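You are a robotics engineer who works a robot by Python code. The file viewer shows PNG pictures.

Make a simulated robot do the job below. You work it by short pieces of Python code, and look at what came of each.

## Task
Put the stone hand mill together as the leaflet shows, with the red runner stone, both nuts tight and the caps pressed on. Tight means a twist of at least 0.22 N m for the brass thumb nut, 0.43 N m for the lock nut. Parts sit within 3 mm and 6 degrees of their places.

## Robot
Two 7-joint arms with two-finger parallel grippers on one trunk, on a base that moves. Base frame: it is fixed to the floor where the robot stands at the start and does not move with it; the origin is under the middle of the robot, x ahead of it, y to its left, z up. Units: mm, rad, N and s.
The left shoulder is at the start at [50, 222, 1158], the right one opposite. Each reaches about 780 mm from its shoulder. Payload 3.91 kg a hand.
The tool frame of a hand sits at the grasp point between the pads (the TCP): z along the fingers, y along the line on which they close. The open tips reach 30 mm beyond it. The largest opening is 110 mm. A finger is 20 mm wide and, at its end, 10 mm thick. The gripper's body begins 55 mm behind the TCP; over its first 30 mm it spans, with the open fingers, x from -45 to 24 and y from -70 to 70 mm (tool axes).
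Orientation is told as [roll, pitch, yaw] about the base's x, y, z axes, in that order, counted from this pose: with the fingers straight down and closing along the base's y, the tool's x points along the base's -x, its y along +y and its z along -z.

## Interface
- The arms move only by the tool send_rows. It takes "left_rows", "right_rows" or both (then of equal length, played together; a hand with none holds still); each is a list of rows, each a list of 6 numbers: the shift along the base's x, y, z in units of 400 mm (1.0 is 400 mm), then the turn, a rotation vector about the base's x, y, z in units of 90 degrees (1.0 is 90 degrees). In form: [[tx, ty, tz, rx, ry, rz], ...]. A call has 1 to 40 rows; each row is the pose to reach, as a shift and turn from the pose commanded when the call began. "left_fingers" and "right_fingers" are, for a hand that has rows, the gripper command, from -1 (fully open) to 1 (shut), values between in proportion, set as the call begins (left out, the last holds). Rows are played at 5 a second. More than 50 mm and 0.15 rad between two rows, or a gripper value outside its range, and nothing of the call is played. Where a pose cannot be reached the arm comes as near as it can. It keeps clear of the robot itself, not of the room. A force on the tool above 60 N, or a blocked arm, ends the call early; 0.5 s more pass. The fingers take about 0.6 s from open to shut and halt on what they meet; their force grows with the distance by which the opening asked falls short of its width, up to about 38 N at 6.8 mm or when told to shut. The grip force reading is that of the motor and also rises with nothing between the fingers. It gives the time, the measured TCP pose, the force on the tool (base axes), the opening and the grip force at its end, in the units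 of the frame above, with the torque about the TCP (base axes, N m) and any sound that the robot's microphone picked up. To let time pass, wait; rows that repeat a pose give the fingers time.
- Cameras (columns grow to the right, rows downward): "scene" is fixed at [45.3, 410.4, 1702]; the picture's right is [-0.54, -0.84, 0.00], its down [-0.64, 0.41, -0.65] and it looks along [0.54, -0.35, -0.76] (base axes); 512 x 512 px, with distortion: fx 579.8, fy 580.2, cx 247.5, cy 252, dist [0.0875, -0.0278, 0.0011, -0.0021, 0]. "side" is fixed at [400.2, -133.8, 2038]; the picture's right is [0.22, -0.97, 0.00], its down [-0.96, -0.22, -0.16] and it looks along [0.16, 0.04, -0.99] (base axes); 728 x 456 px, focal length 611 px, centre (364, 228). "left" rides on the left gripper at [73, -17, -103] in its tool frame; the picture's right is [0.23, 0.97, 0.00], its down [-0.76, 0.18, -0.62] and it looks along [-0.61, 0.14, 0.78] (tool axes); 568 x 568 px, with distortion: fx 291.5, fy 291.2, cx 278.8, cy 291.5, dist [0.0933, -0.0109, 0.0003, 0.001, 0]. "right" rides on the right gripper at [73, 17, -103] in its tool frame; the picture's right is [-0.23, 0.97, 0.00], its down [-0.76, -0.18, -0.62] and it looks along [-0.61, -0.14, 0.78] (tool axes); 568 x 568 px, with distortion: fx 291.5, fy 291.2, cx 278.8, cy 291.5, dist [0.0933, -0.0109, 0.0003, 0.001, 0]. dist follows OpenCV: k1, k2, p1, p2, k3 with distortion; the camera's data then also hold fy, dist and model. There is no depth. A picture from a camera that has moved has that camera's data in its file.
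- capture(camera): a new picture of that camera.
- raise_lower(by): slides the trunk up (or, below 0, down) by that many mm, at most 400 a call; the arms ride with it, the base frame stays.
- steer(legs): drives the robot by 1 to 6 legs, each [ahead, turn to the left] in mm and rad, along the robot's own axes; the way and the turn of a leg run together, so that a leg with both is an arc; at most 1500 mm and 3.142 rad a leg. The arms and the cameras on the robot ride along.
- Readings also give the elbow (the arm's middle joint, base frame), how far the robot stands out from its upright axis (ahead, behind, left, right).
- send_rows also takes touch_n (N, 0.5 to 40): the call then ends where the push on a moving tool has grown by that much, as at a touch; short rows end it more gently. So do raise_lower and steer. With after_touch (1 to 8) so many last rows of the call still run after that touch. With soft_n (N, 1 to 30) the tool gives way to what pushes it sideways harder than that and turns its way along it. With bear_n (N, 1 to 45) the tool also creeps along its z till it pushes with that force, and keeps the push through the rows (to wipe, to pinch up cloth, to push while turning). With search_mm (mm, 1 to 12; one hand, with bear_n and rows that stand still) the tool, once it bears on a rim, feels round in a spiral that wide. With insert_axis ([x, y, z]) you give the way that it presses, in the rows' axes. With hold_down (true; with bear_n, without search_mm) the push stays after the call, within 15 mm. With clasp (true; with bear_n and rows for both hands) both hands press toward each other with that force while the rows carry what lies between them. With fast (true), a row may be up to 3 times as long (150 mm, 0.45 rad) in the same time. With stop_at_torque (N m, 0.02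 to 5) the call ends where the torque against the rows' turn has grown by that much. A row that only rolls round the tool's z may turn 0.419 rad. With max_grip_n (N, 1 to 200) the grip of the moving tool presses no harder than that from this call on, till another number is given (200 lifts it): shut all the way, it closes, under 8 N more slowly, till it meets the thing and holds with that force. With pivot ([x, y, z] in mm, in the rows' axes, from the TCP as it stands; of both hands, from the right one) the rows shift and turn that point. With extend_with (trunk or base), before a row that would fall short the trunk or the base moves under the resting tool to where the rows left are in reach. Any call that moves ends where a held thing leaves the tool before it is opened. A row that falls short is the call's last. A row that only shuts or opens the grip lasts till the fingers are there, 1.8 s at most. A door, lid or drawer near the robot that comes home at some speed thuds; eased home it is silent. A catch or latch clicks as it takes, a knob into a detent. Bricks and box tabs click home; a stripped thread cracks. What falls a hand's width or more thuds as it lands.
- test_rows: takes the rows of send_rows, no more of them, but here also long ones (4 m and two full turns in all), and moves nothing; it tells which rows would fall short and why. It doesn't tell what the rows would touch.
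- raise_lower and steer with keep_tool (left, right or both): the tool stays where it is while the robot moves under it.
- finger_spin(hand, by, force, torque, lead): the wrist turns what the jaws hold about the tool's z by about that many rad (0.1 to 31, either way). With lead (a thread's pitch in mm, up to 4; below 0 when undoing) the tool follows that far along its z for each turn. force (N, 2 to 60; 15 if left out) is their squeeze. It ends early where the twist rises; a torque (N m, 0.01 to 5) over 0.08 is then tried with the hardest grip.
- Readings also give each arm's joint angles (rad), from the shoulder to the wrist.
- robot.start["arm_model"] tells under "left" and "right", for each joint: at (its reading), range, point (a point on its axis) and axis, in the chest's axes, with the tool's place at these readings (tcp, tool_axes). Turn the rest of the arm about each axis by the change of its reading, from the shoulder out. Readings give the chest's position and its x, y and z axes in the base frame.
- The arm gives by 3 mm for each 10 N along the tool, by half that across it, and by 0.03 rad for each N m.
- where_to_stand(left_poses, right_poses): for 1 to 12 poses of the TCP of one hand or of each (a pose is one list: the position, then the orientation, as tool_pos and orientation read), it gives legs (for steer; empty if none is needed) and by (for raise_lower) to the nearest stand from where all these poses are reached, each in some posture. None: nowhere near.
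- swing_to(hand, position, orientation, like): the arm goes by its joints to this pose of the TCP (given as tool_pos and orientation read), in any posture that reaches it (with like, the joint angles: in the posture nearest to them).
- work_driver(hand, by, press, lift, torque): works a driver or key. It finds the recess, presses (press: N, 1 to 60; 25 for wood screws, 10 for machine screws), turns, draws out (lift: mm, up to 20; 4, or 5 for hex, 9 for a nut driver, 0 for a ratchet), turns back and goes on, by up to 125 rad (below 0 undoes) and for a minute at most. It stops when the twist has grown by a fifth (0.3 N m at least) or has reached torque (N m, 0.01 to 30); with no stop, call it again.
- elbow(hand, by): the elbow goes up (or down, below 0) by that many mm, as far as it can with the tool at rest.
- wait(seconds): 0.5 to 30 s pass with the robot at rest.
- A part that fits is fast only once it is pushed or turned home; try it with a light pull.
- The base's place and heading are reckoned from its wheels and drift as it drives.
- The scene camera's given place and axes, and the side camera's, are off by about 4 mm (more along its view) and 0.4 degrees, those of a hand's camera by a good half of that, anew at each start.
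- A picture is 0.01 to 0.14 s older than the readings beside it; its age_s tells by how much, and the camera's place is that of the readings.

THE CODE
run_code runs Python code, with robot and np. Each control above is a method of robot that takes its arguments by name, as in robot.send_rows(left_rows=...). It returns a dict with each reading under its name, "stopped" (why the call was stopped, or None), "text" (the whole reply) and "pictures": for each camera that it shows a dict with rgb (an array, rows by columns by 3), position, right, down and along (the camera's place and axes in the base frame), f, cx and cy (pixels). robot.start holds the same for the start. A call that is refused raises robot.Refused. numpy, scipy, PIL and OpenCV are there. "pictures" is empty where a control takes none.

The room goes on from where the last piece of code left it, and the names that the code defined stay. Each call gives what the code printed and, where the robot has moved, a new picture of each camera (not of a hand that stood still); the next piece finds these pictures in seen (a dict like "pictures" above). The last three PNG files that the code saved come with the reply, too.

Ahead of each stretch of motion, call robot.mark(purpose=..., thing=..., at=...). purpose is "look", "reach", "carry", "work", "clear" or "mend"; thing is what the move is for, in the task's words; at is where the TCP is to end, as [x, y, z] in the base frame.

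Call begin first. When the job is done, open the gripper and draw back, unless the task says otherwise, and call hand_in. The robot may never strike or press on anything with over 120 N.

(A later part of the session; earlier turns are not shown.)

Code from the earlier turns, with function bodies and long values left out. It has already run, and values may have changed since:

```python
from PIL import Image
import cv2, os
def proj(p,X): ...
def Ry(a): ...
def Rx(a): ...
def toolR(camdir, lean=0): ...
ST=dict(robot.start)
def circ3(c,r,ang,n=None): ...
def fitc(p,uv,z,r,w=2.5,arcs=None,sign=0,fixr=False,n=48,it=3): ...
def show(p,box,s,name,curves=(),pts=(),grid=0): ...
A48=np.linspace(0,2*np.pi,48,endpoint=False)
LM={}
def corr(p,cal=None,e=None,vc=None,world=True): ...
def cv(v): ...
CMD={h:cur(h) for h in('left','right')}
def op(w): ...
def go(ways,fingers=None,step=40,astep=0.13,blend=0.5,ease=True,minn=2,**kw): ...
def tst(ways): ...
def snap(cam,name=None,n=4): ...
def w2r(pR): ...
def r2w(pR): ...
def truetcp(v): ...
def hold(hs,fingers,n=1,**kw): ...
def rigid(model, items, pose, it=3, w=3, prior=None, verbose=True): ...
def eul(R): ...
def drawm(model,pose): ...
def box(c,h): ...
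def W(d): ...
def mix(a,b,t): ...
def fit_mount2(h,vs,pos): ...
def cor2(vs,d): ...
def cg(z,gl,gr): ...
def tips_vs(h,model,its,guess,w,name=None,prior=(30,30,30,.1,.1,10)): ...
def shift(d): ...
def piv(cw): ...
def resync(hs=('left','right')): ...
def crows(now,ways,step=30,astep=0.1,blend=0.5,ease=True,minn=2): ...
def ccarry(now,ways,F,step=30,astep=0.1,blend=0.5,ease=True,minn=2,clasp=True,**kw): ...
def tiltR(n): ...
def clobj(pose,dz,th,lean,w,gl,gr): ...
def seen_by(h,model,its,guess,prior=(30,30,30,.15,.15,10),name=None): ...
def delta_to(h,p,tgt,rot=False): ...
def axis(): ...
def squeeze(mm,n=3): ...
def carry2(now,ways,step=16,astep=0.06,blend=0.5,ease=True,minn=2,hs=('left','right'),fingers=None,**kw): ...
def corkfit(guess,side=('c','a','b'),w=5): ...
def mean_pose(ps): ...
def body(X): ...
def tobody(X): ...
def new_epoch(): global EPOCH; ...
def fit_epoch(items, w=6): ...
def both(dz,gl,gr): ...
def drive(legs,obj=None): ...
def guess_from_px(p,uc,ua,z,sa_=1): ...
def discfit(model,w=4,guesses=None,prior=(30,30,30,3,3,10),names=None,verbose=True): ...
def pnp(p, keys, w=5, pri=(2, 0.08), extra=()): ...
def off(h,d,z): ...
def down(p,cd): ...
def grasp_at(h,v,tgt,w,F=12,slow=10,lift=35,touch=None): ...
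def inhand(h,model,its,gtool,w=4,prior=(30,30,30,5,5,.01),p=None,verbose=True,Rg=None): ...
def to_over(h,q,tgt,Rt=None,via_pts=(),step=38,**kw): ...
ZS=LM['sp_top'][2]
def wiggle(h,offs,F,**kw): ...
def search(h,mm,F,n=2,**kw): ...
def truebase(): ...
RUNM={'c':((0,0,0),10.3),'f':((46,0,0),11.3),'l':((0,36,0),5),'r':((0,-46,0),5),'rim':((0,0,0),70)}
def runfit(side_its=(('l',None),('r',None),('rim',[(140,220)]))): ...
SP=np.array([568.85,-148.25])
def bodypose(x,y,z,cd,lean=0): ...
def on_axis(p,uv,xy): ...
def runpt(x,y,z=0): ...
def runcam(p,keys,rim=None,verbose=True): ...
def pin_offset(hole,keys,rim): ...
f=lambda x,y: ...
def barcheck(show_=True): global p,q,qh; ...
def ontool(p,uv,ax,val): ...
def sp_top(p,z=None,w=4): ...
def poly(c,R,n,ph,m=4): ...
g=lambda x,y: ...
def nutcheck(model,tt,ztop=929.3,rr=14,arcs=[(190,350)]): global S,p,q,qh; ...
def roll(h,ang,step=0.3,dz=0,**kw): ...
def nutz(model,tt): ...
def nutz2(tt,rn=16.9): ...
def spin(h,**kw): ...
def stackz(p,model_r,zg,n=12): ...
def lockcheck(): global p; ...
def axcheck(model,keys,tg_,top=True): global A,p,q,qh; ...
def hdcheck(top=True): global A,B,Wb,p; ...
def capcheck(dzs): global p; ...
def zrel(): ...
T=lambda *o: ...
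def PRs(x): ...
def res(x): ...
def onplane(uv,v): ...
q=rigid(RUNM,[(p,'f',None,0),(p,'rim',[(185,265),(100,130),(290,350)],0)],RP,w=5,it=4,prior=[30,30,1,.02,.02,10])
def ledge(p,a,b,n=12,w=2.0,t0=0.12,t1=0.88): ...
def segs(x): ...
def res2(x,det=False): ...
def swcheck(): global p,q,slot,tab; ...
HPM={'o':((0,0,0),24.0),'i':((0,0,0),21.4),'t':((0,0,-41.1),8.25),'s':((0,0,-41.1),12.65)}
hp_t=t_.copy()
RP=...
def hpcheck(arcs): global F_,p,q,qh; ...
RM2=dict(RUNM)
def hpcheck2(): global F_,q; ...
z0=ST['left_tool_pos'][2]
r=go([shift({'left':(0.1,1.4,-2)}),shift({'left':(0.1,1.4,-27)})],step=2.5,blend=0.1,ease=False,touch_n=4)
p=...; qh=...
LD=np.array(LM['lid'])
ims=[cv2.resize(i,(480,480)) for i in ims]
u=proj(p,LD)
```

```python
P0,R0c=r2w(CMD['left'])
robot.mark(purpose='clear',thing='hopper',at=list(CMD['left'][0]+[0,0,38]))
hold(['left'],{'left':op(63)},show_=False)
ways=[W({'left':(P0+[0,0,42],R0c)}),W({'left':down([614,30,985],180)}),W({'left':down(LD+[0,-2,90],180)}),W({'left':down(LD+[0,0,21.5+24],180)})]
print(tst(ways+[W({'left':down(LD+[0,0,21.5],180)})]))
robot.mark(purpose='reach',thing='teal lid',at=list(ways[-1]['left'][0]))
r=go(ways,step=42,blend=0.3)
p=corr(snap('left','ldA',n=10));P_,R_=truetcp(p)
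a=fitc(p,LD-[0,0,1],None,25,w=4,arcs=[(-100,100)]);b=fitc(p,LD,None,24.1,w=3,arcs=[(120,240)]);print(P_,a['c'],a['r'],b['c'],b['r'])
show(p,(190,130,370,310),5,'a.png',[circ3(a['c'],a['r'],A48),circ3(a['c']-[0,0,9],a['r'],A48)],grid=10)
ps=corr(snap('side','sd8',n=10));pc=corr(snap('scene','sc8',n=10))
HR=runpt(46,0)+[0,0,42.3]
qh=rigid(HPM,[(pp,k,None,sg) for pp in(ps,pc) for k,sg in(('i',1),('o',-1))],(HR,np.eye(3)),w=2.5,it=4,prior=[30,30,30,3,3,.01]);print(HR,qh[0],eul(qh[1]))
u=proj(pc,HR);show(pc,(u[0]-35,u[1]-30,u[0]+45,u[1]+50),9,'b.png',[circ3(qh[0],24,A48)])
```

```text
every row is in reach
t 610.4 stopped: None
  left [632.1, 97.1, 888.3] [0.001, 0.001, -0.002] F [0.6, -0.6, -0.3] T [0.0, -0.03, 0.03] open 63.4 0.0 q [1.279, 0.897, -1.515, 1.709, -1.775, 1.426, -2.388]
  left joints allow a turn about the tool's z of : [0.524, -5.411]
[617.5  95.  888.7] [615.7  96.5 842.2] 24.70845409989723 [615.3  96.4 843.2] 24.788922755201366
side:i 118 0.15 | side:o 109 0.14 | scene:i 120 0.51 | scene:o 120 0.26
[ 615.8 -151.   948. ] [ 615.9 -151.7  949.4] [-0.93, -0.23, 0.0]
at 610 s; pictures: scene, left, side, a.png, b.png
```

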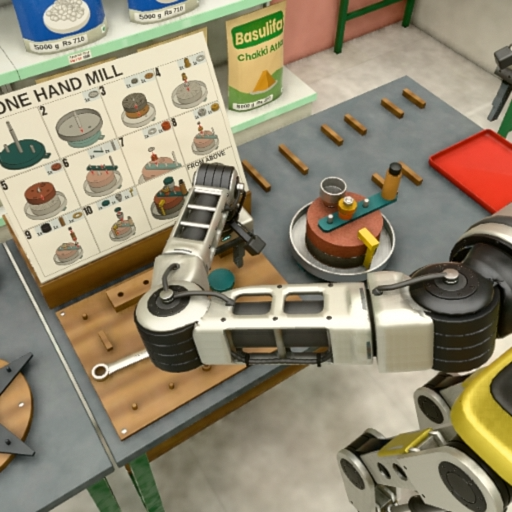

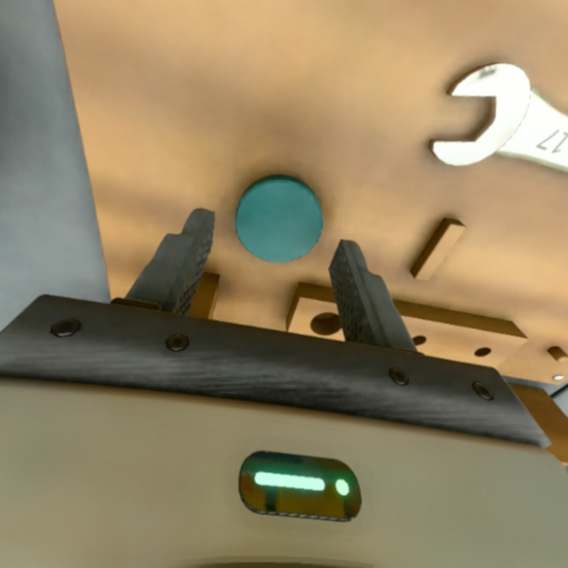

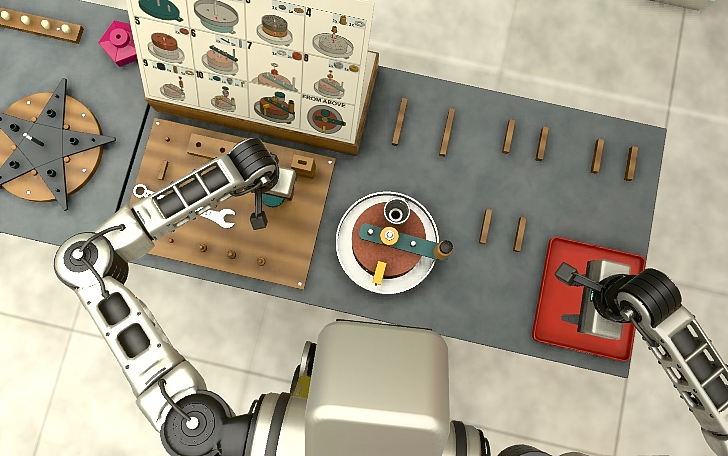

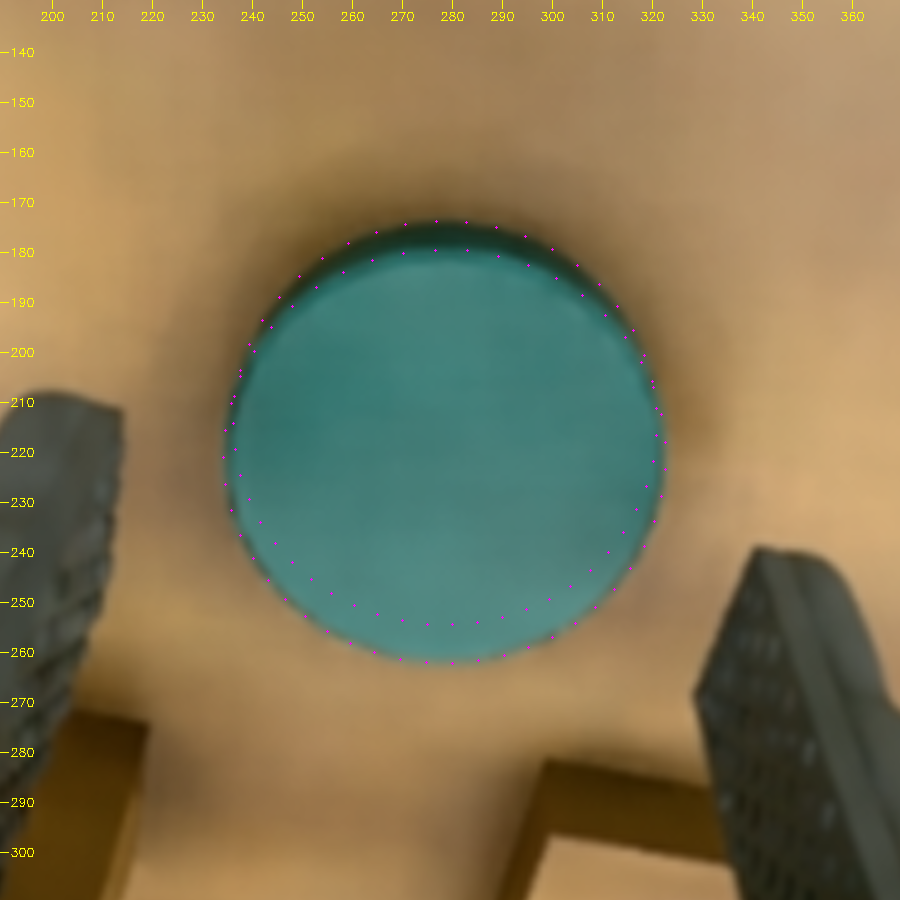

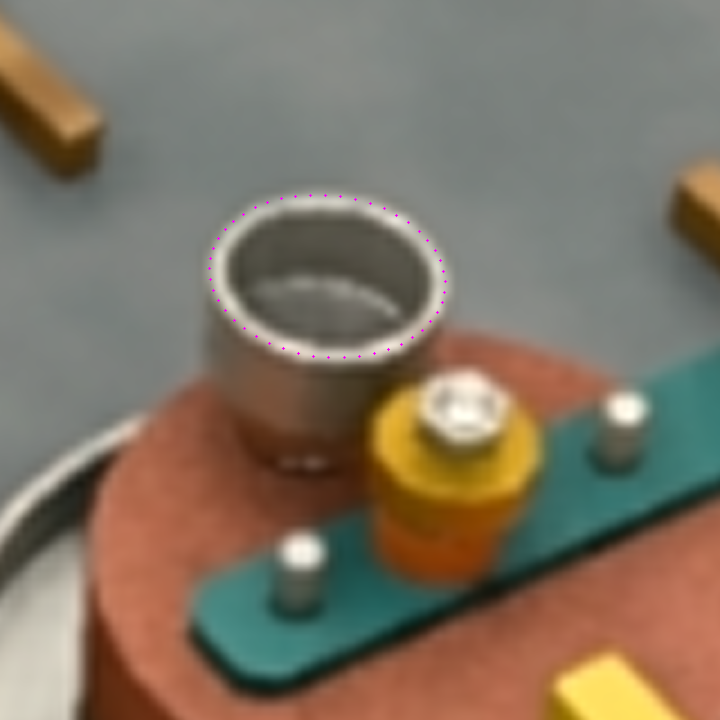

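```python
HR=qh[0].copy()
Rg=toolR(180);tg=(np.array([615.6,96.5,843.2])-Rg@np.array([0.3,0.35,21.3]),Rg)
robot.mark(purpose='reach',thing='teal lid',at=list(w2r(tg)[0]))
r=grasp_at('left',p,tg,63,F=38)
p=corr(snap('left','ldB',n=10));P_,R_=truetcp(p)
a=fitc(p,LD-[0,0,1],None,24.8,w=4,arcs=[(-60,60),(130,230)],sign=0);print(P_,a['c'],a['r'],R_.T@(a['c']-P_))
show(p,(190,170,370,330),5,'a.png',[circ3(a['c'],a['r'],A48),circ3(a['c']-[0,0,9],a['r'],A48)],grid=10)
```

```text
t 612.6 stopped: None
  left [628.1, 97.6, 864.7] [0.001, -0.001, -0.002] F [0.0, -0.4, 0.1] T [-0.01, -0.01, 0.01] open 48.4 38.2 q [1.234, 0.892, -1.534, 1.695, -1.81, 1.374, -2.388]
  left_mean force : [0.16, -0.04, 0.16]
  right_mean force : [0.1, 0.07, 0.03]
  left joints allow a turn about the tool's z of : [0.524, -5.411]
[613.9  95.5 865.2] [616.2  95.8 842.2] 24.9440603795942 [-2.3  0.3 23. ]
at 613 s; pictures: scene, left, side, a.png
```

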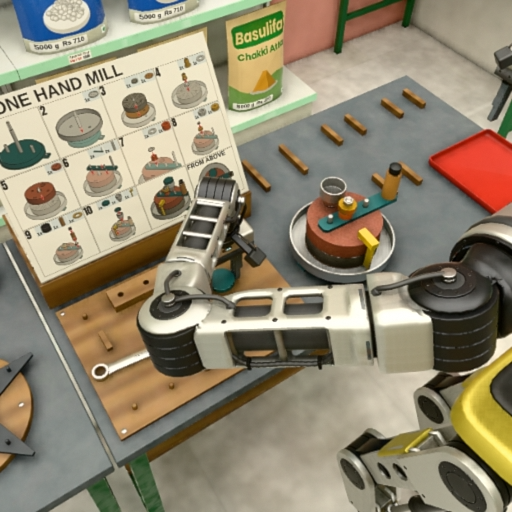

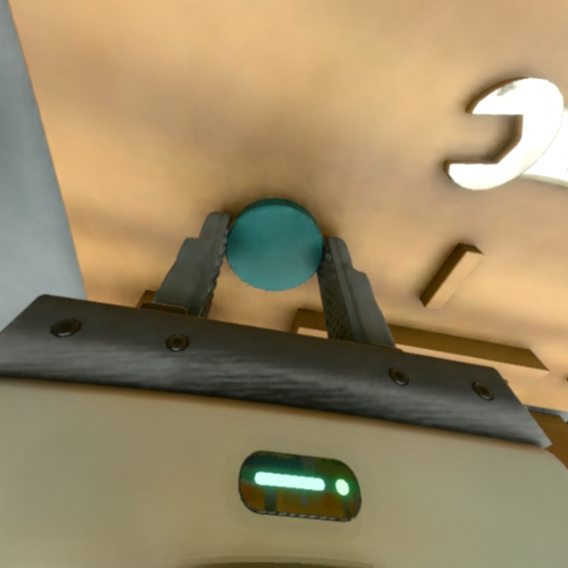

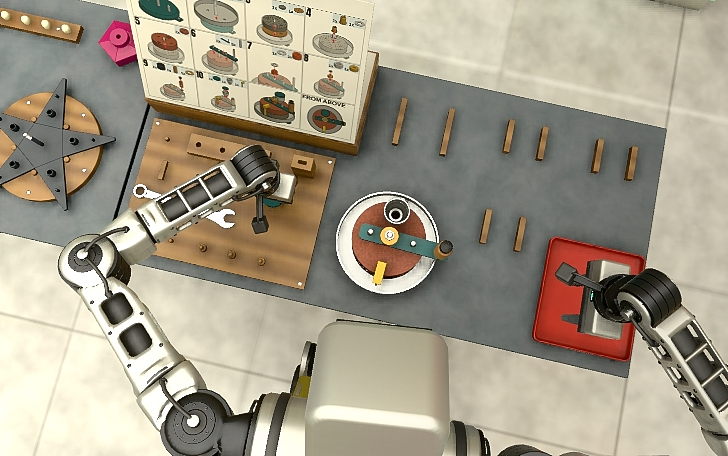

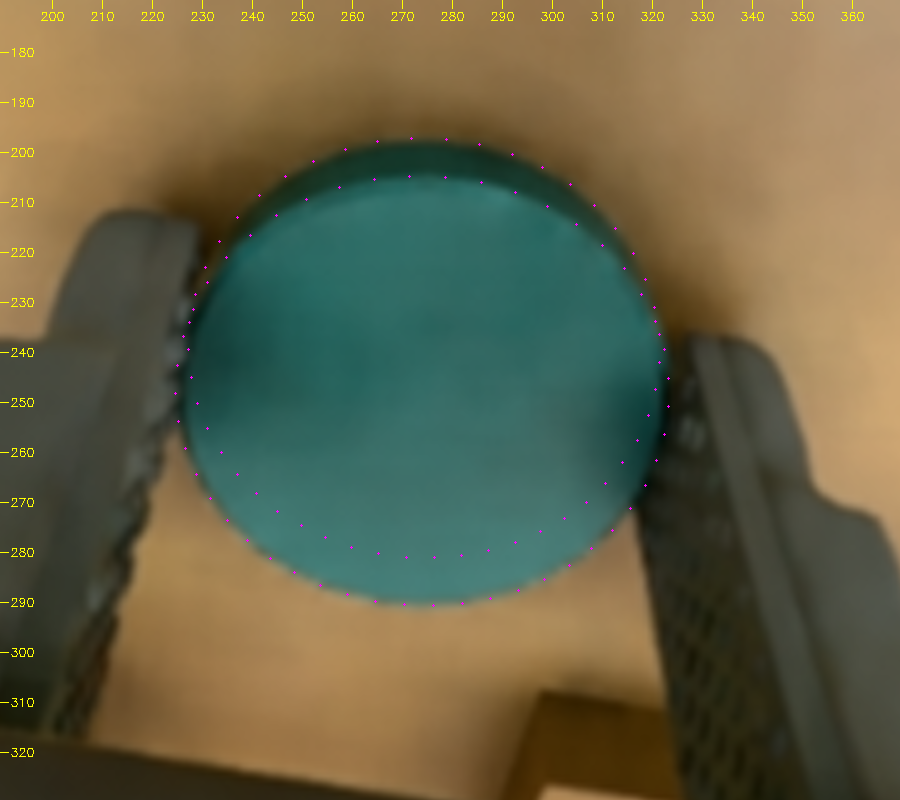

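```python
lt=np.array([-2.3,0.3,23.0]);Rt=toolR(180);Pt=HR+[7,1,13.7+9]-Rt@lt
Pc,Rc_=r2w(CMD['left'])
ways=[W({'left':(Pc+[0,0,40],Rc_)}),W({'left':(np.array([618,-20,1000.]),Rt)}),W({'left':(Pt+[0,30,12],Rt)}),W({'left':(Pt,Rt)})]
robot.mark(purpose='carry',thing='teal lid',at=list(ways[-1]['left'][0]+[-7,-1,-13]))
r=go(ways,step=34,blend=0.4)
def ldcheck(arcs):
    global p,L_,H_
    p=corr(snap('left',n=10));P_,R_=truetcp(p)
    a=fitc(p,P_+R_@lt,None,24.9,w=3,arcs=[(-60,60)],fixr=True);print('in hand',R_.T@(a['c']-P_));L_=P_+R_@(lt+[0,0,13.7])
    q=rigid(RM2,[(p,'rim',[(60,100),(250,300)],0),(p,'sp',None,0)],RP,w=4,it=4,prior=[30,30,1,.02,.02,.05]);Hh=HR+q[0]-RP[0];print('by runner',Hh-L_)
    h=fitc(p,Hh,None,24,w=3,arcs=arcs,sign=-1,fixr=True);H_=h['c'];print('direct',H_-L_,h['n'],h['rms'])
    show(p,(190,140,370,310),5,'a.png',[circ3(H_,24,A48),circ3(P_+R_@lt,24.9,A48)]+drawm(RM2,q));return H_-L_
d=ldcheck([(120,250)])
```

```text
t 615.4 stopped: None
  left [637.7, -151.6, 994.4] [0.003, -0.001, -0.001] F [-0.4, 0.0, 0.1] T [0.01, -0.01, 0.01] open 48.4 37.6 q [1.485, 0.227, -1.461, 1.538, -1.658, 1.658, -1.906]
  left joints allow a turn about the tool's z of : [1.047, -4.887]
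in hand [-2.3  0.3 23. ]
left:rim 21 0.04 | left:sp 30 0.11
by runner [-6.8  2.6 -9.9]
direct [-6.8  2.3 -9.9] 17 0.16475561330788716
at 615 s; pictures: scene, left, side, a.png
```

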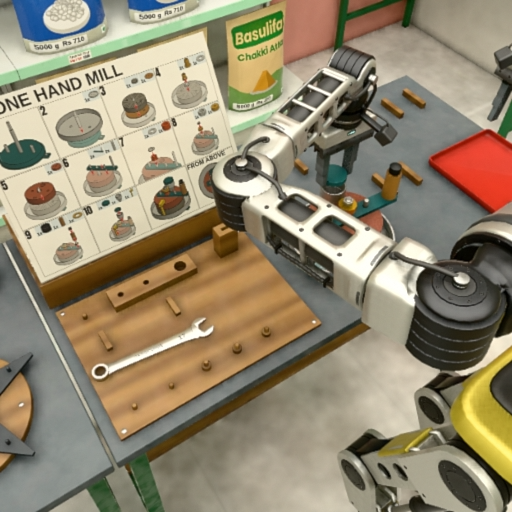

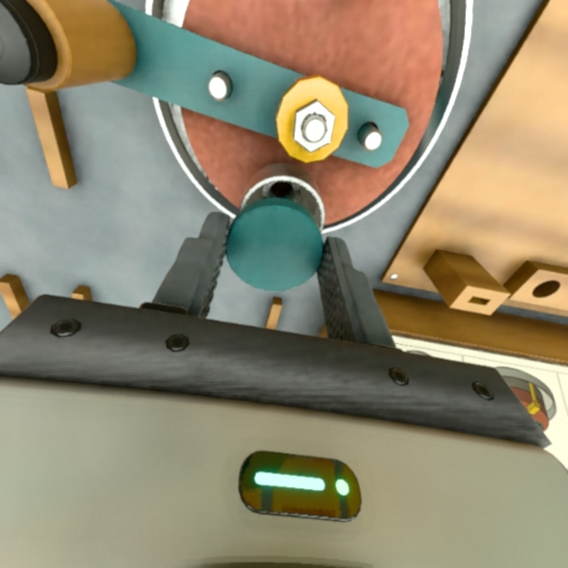

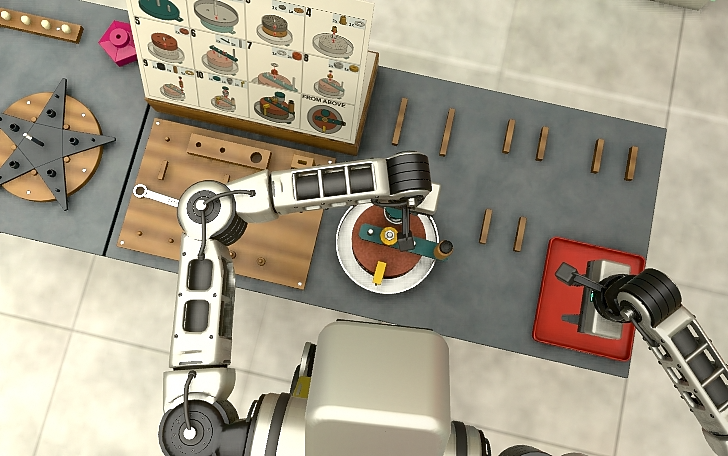

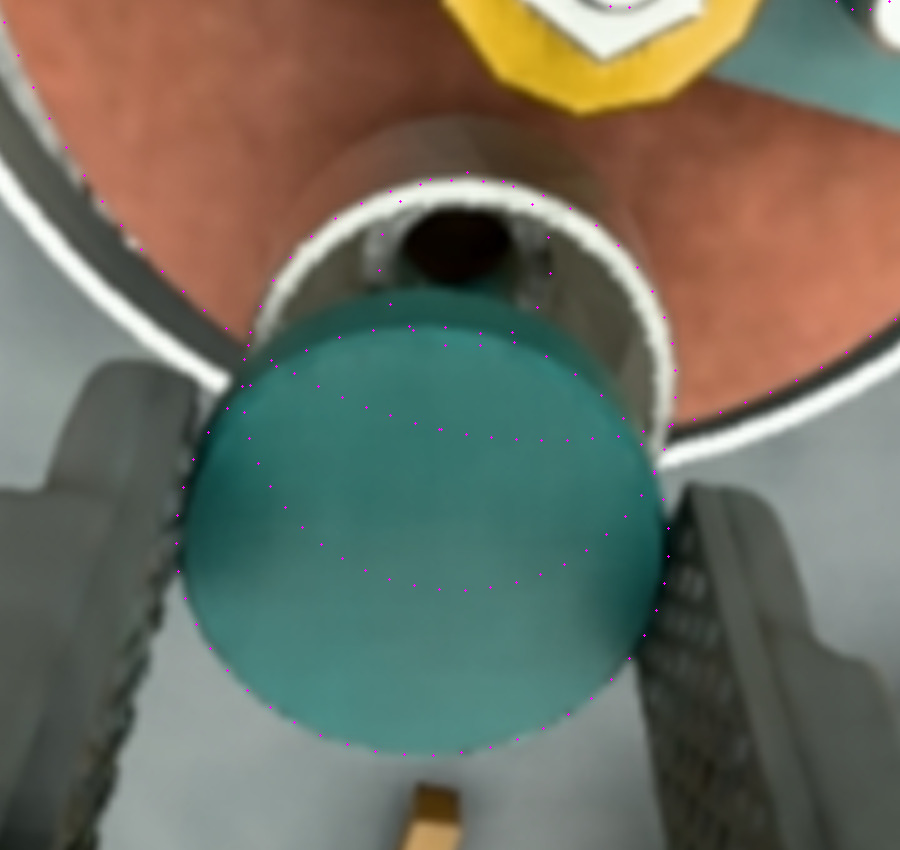

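```python
r=go([shift({'left':(-6.6,2.0,-7.0)})],step=8,show_=False)
d=ldcheck([(160,220)])
```

```text
in hand [-2.3  0.3 23. ]
left:rim 21 0.27 | left:sp 22 0.40
by runner [-1.2 -2.   0.6]
direct [-1.3 -0.6  0.6] 8 0.09814420507634272
at 617 s; pictures: scene, left, side, a.png
```

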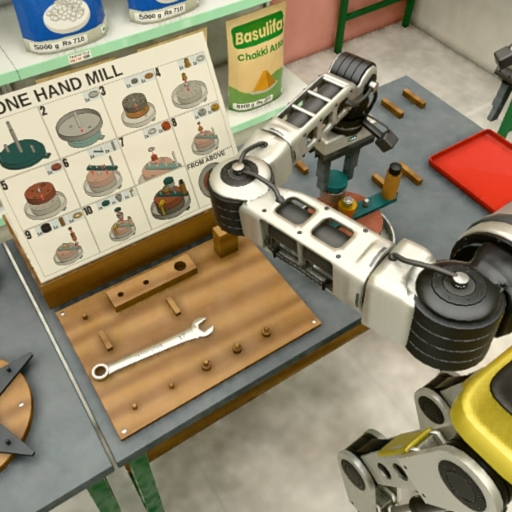

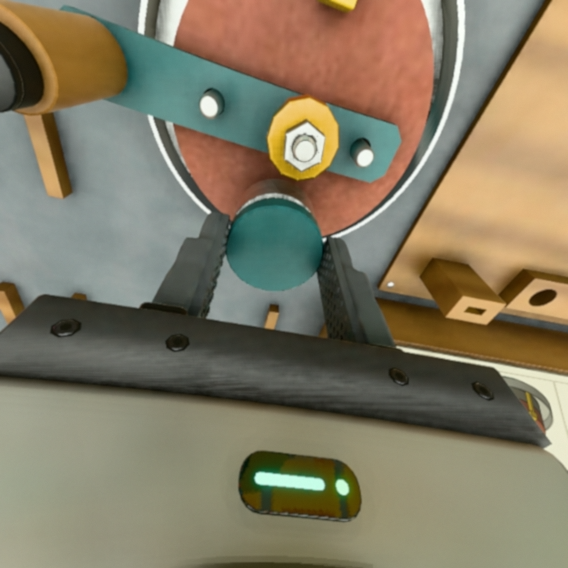

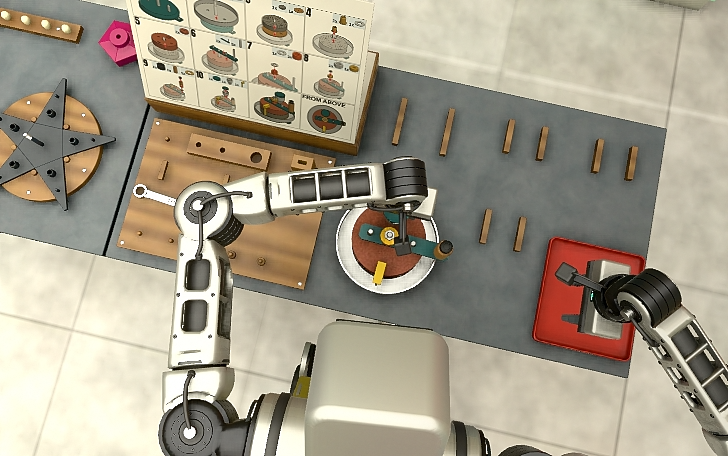

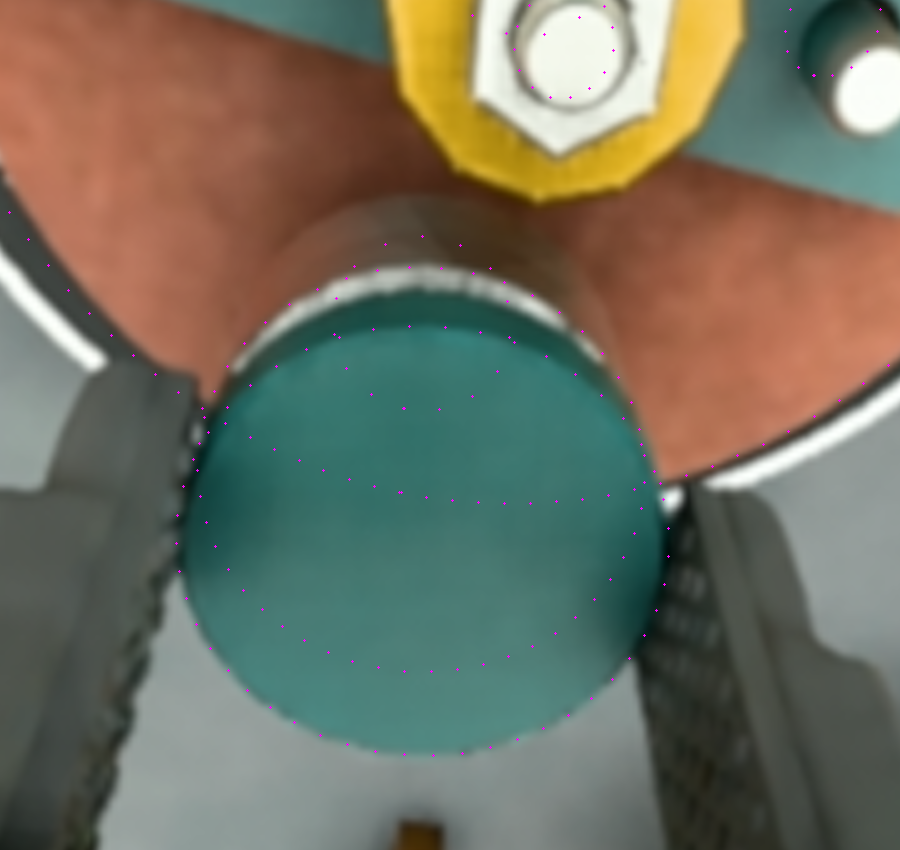

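```python
P_,R_=truetcp(p);a=fitc(p,(304.5,150),ZS,4.1,w=2.5);off=a['c']-np.array([*SP[:2],ZS]);print(off,a['r'])
q=rigid(RM2,[(p,'rim',[(40,100),(250,310)],0),(p,'sp',None,0)],(RP[0]+off,RP[1]),w=2.5,it=4,prior=[30,30,1,.02,.02,.05]);Hh=HR+q[0]-RP[0];print('by runner',Hh-L_)
h=fitc(p,Hh,None,24,w=2,arcs=[(150,235)],sign=-1,fixr=True);print(h['c']-L_,h['n']);d=h['c']-L_
show(p,(130,60,430,320),3,'a.png',[circ3(h['c'],24,A48)]+drawm(RM2,q))
```

```text
[0.3 1.5 0. ] 3.858924815753235
left:rim 24 0.10 | left:sp 31 0.23
by runner [ 0.5 -0.2 -3.7]
[ 0.2 -0.2 -3.7] 11
at 617 s; pictures: a.png
```

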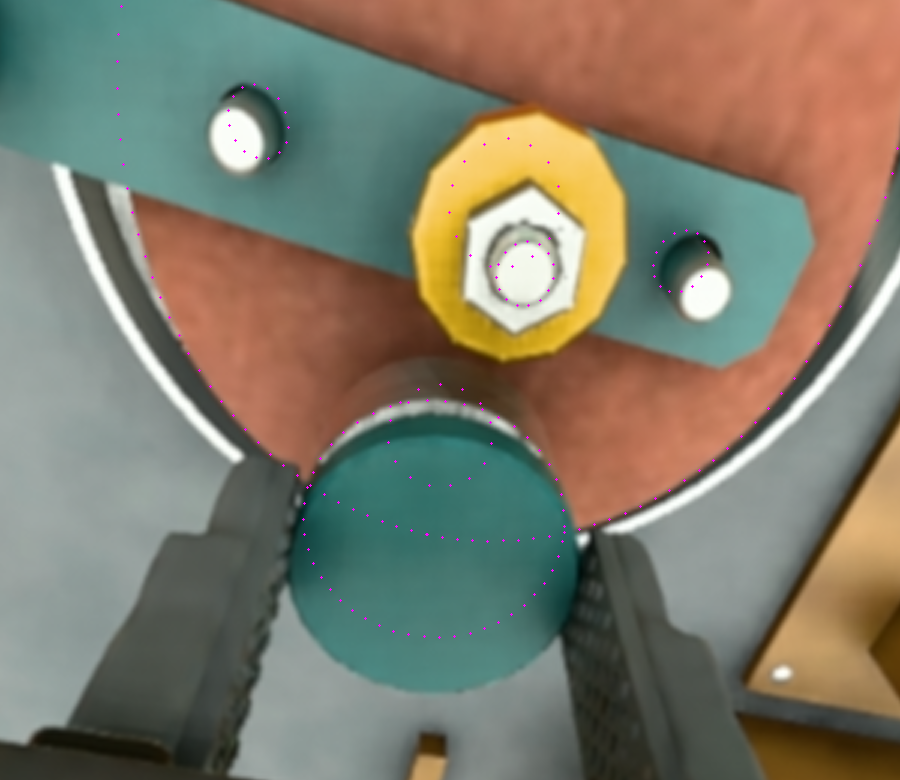

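```python
r=go([shift({'left':(0.1,-0.2,-11)})],step=1.6,blend=0.1,ease=False,touch_n=4)
def ldz():
    global p,q,L_
    p=corr(snap('left',n=10));P_,R_=truetcp(p);a=fitc(p,P_+R_@lt,None,24.9,w=3,arcs=[(-60,60)],fixr=True);print('in hand',R_.T@(a['c']-P_));L_=P_+R_@(lt+[0,0,13.7])
    a=fitc(p,np.array([*SP[:2],ZS]),None,9,w=1,fixr=True)
    best=None
    for dx in(-1.5,0,1.5):
        for dy in(-1.5,0,1.5):
            b=fitc(p,np.array([SP[0]+dx,SP[1]+dy,943.]),None,16.6,w=3,arcs=[(-100,100)],fixr=True)
            if b and(best is None or b['rms']<best['rms']): best=b
    off=best['c']-np.array([*SP[:2],943.])
    q=rigid(RM2,[(p,'rim',[(40,100),(250,310)],0),(p,'sp',None,0)],(RP[0]+off,RP[1]),w=2.5,it=4,prior=[30,30,1,.02,.02,.05]);Hh=HR+q[0]-RP[0];print('rim - plug bottom',Hh-L_)
    show(p,(130,60,430,320),3,'a.png',[circ3(Hh,24,A48)]+drawm(RM2,q))
ldz()
```

```text
t 618.7 stopped: stopped in row 7 (left hand): the force on the tool changed by as much as was asked; the commanded pose now lies on the row's line, as far along as the tool got
  left [629.2, -148.3, 980.8] [0.003, -0.001, -0.002] F [0.5, 0.0, -0.2] T [-0.01, 0.01, 0.02] open 48.4 38.6 q [1.459, 0.246, -1.477, 1.578, -1.679, 1.637, -1.885]
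  left joints allow a turn about the tool's z of : [1.047, -4.887]
  stopped in row 7 (left hand) : the force on the tool changed by as much as was asked; the commanded pose now lies on the row's line, as far along as the tool got
in hand [-2.3  0.3 23. ]
left:rim 28 0.08 | left:sp 32 0.26
rim - plug bottom [ 1.4 -0.3  4.4]
at 619 s; pictures: scene, left, side, a.png
```

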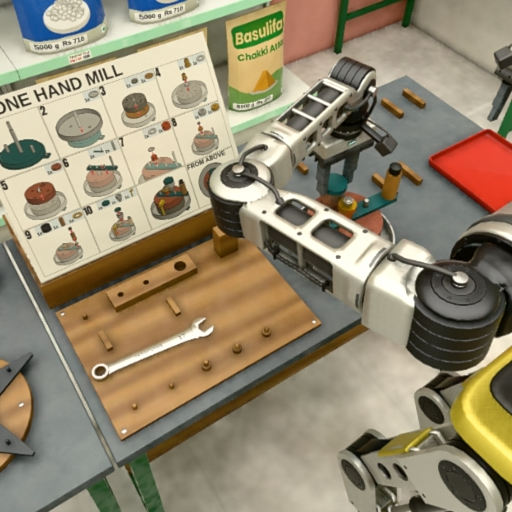

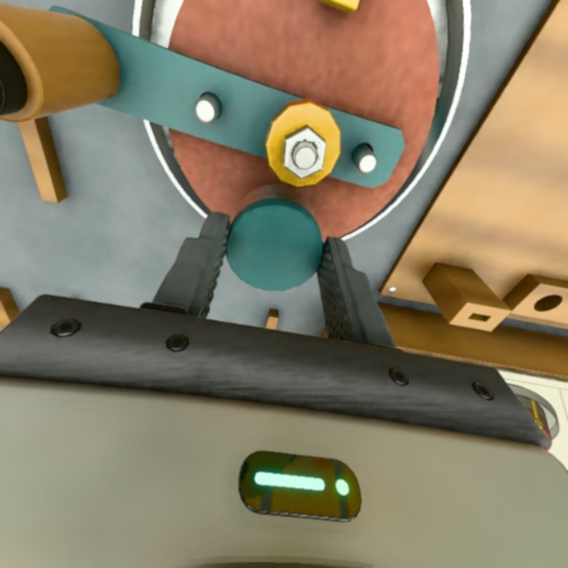

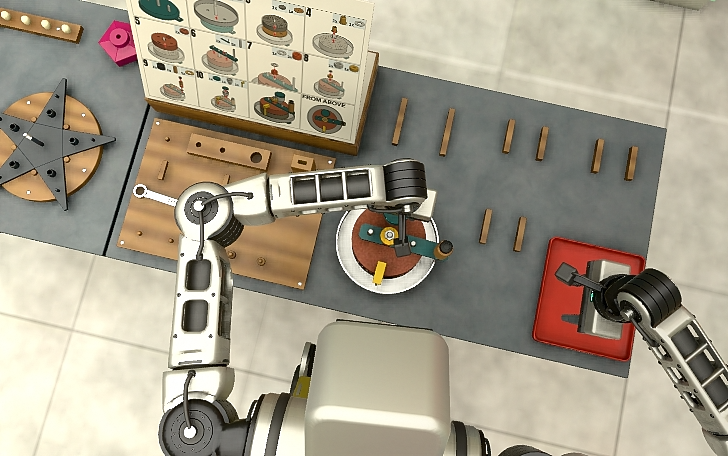

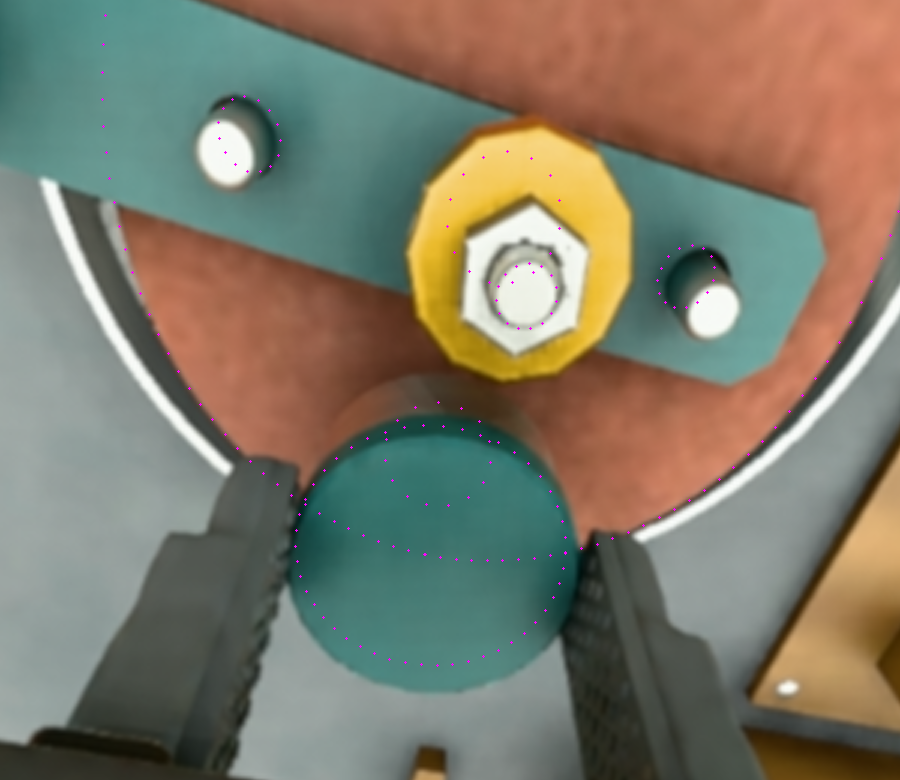

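```python
robot.mark(purpose='work',thing='teal lid',at=list(CMD['left'][0]-[0,0,2]))
r=wiggle('left',[(0.7,-0.1)]*8,25)
ldz()
```

```text
t 620.6 stopped: None
  left [629.6, -148.5, 980.6] [0.0, -0.006, -0.003] F [-4.5, 1.3, 26.3] T [0.23, 0.11, 0.0] open 48.4 38.0 q [1.459, 0.244, -1.478, 1.573, -1.684, 1.634, -1.89]
  left_mean force : [-2.62, 1.11, 23.17]
  right_mean force : [0.12, -0.16, 0.24]
  left joints allow a turn about the tool's z of : [1.047, -4.887]
  heard : snap
in hand [-2.4  0.3 23. ]
left:rim 28 0.17 | left:sp 32 0.19
rim - plug bottom [ 0.4 -0.4  5. ]
at 621 s; pictures: scene, side, a.png
```

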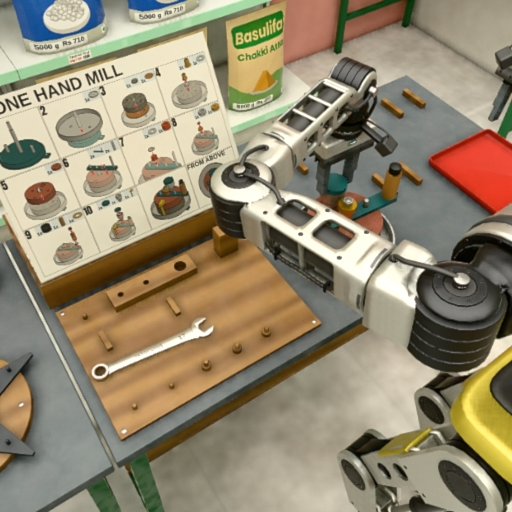

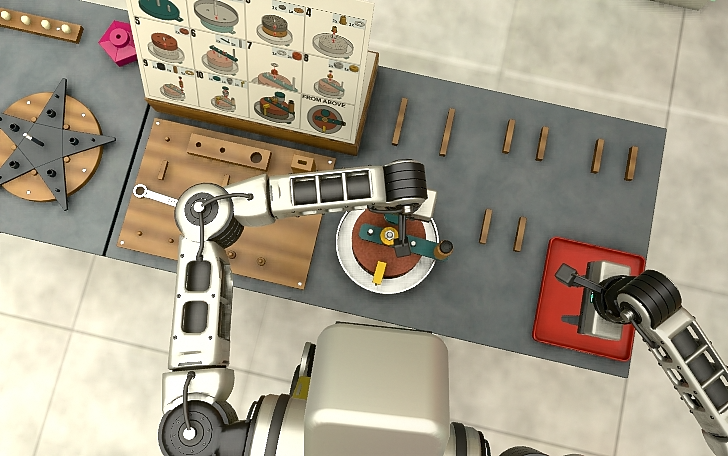

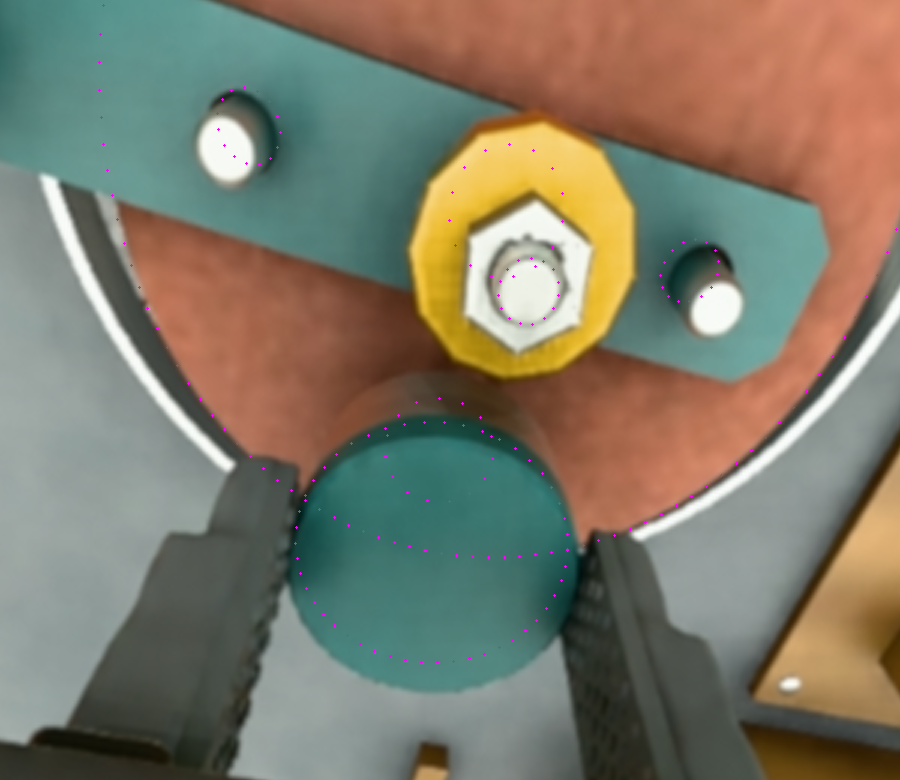

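```python
endp=W({'left':down([520,130,1060],200)})
robot.mark(purpose='clear',thing='teal lid',at=list(endp['left'][0]))
r=go([shift({'left':(-0.6,0.1,6.5)})],minn=2,show_=False)
r=go([shift({'left':(0,0,3.5)})],{'left':op(70)},minn=3,show_=False)
CMD['left']=(np.array(r['left_tool_pos'],float),CMD['left'][1]);print(r['left_tool_pos'],r['left_ft_force'],r['left_opening'])
P0,R0c=r2w(CMD['left'])
ways=[W({'left':(P0+[0,0,50],R0c)}),endp];print(tst(ways))
r=go(ways,step=40,blend=0.3)
ps=corr(snap('side','sd9',n=16));pc=corr(snap('scene','sc9',n=16))
u=proj(pc,np.array([569,-160,915.]));show(pc,(u[0]-70,u[1]-70,u[0]+70,u[1]+70),6.5,'a.png')
u=proj(ps,np.array([569,-160,915.]));show(ps,(u[0]-70,u[1]-65,u[0]+70,u[1]+65),6.5,'b.png')
```

```text
[629.0, -149.5, 976.6] [0.2, -0.7, 0.4] 70.2
every row is in reach
t 624.9 stopped: None
  left [535.8, 134.5, 1061.8] [-0.002, 0.004, 0.349] F [0.8, 0.0, -0.6] T [-0.04, -0.02, 0.01] open 70.2 0.1 q [1.503, 1.227, -1.244, 2.115, -1.449, 1.806, -1.96]
  left joints allow a turn about the tool's z of : [1.047, -4.887]
at 625 s; pictures: scene, left, side, a.png, b.png
```

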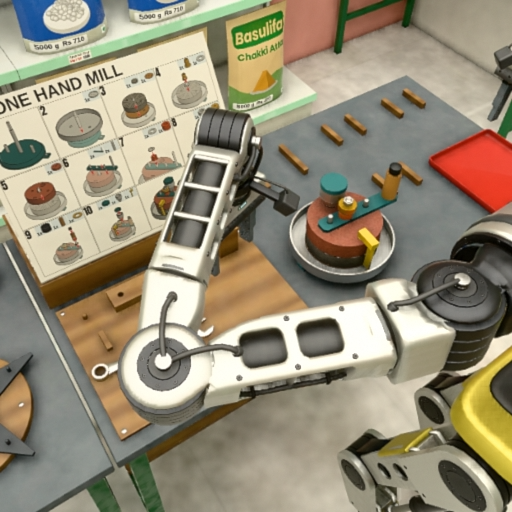

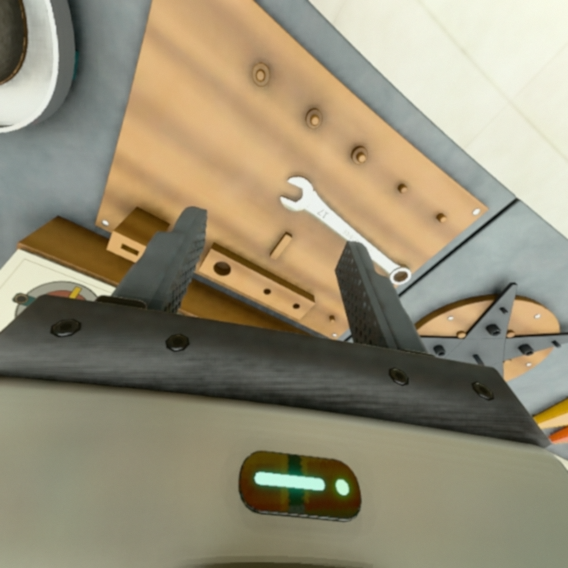

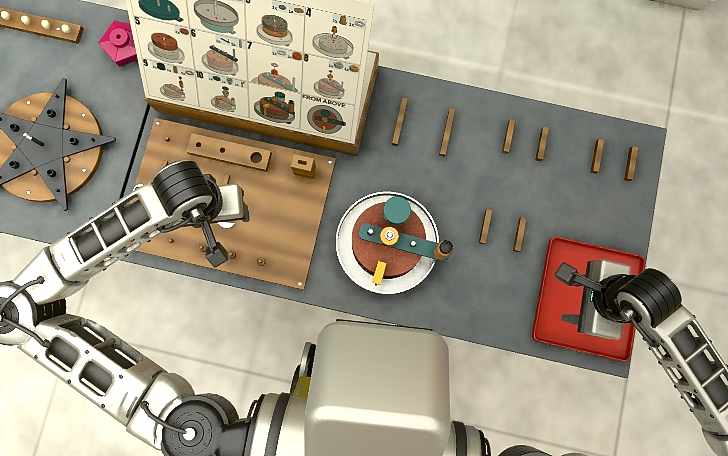

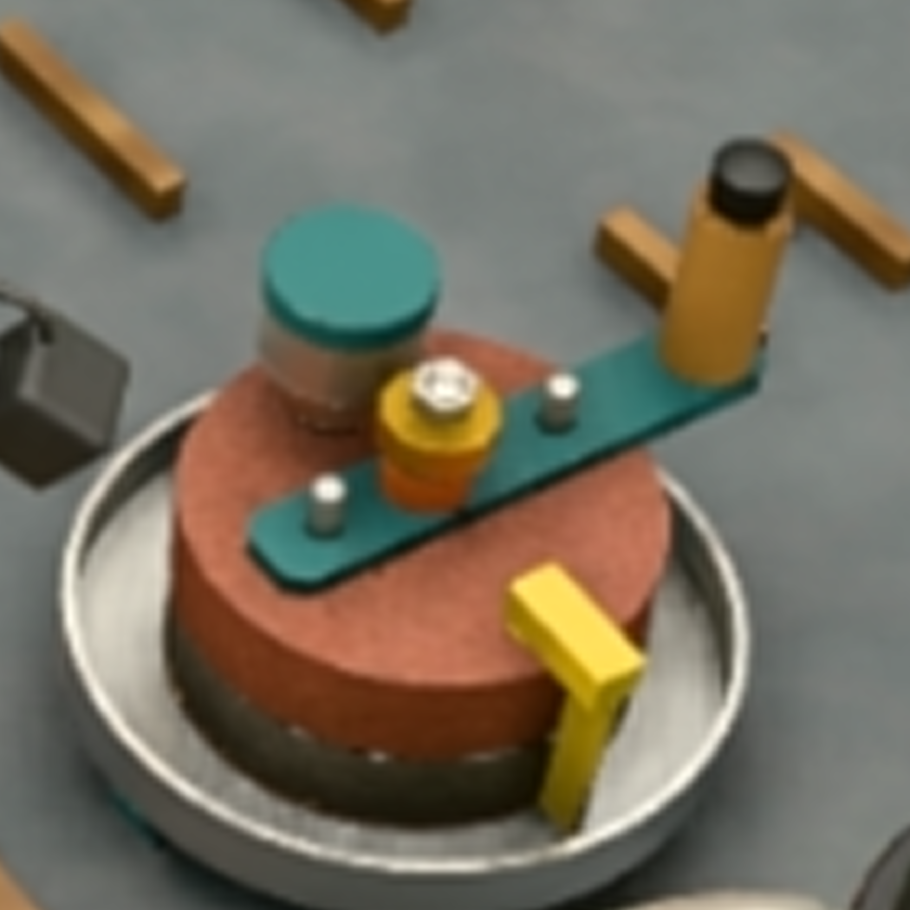

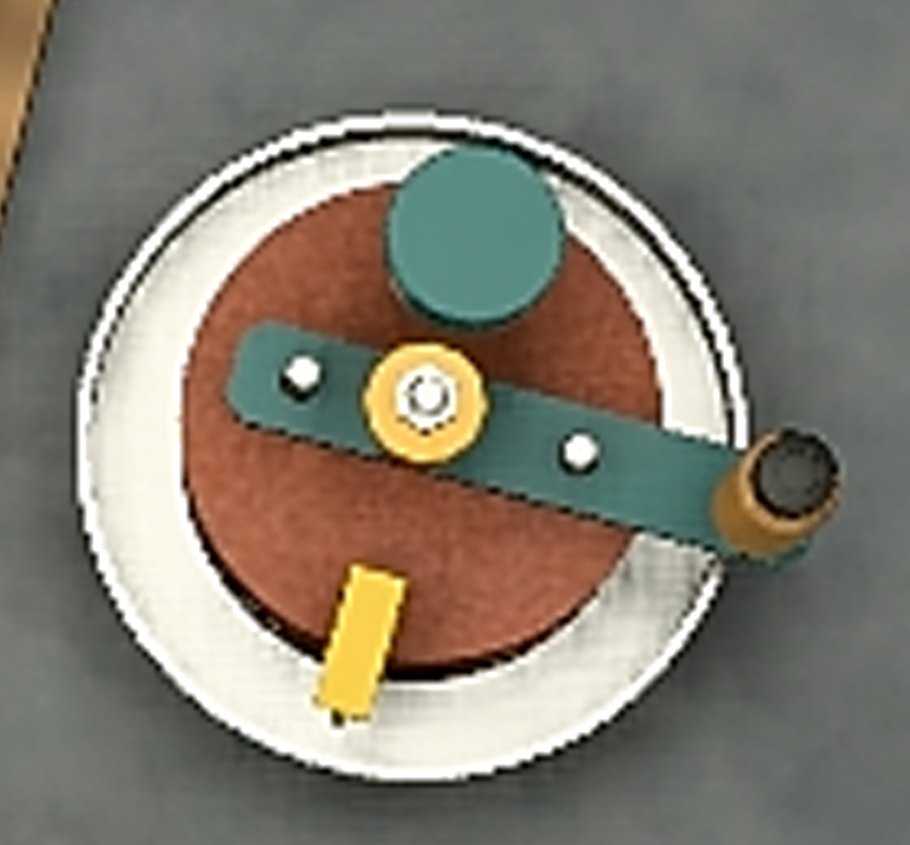

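```python
RP=rigid(RUNM,[(ps,'rim',[(30,70),(120,160),(200,240),(290,330)],0),(pc,'rim',[(100,160),(200,250)],0)],RP,w=3,it=4,prior=[30,30,.1,.02,.02,.001]);print(RP[0])
for nm,c in[('L',runpt(0,36)+[0,0,23.7]),('R',runpt(0,-46)+[0,0,23.7])]:
    a=fitc(ps,c,None,4,w=2.5);print(nm,a['c'].round(1),fitc(pc,c,None,4,w=2)['c'].round(1))
LM_={'o':((0,0,0),24.8)};ql=rigid(LM_,[(ps,'o',None,0),(pc,'o',[(-110,70)],0)],(HR+[0,0,9],np.eye(3)),w=2.5,it=4,prior=[30,30,30,5,5,.01]);print('lid',ql[0],eul(ql[1]))
cp=fitc(ps,np.array([565.5,-248.4,986.]),None,11,w=2.5,arcs=[(-180,0)]);print('cap',cp['c'],cp['r'])
def swm(t):
    R=RP[1]@Ry(t);o=runpt(-70,0)
    f=lambda a,b:o+(np.linspace(a,b,7)+[1.85,0,12])@R.T
    return [f((20,8,0),(-20,8,0)),f((20,-8,0),(-20,-8,0)),f((20,8,0),(20,-8,0)),f((-20,8,0),(-20,-8,0)),f((-5,3,-12),(-5,3,-68)),f((-19,-3,-12),(-19,-3,-68)),f((-19,3,-12),(-19,3,-68))]
u=proj(pc,runpt(-75,0)-[0,0,20]);Image.fromarray(np.hstack([show(pc,(u[0]-18,u[1]-28,u[0]+18,u[1]+28),12,None,swm(t)) for t in(0,-2,-5)])).save('a.png')
# leaflet, from above
pv=cv('swA');show(pv,(0,0,150,240),4,'b.png')
```

```text
side:rim 45 0.20 | scene:rim 35 0.11
[ 569.6 -148.8  905.8]
L [ 572.1 -113.2  929.5] [ 571.  -113.   929.5]
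R [ 567.7 -193.9  929.5] [ 566.4 -193.5  929.5]
side:o 110 0.23 | scene:o 60 0.10
lid [ 617.4 -151.7  954.9] [-7.34, -1.64, 0.11]
cap [ 565.6 -247.4  986. ] 12.055868421231759
at 625 s; pictures: a.png, b.png
```

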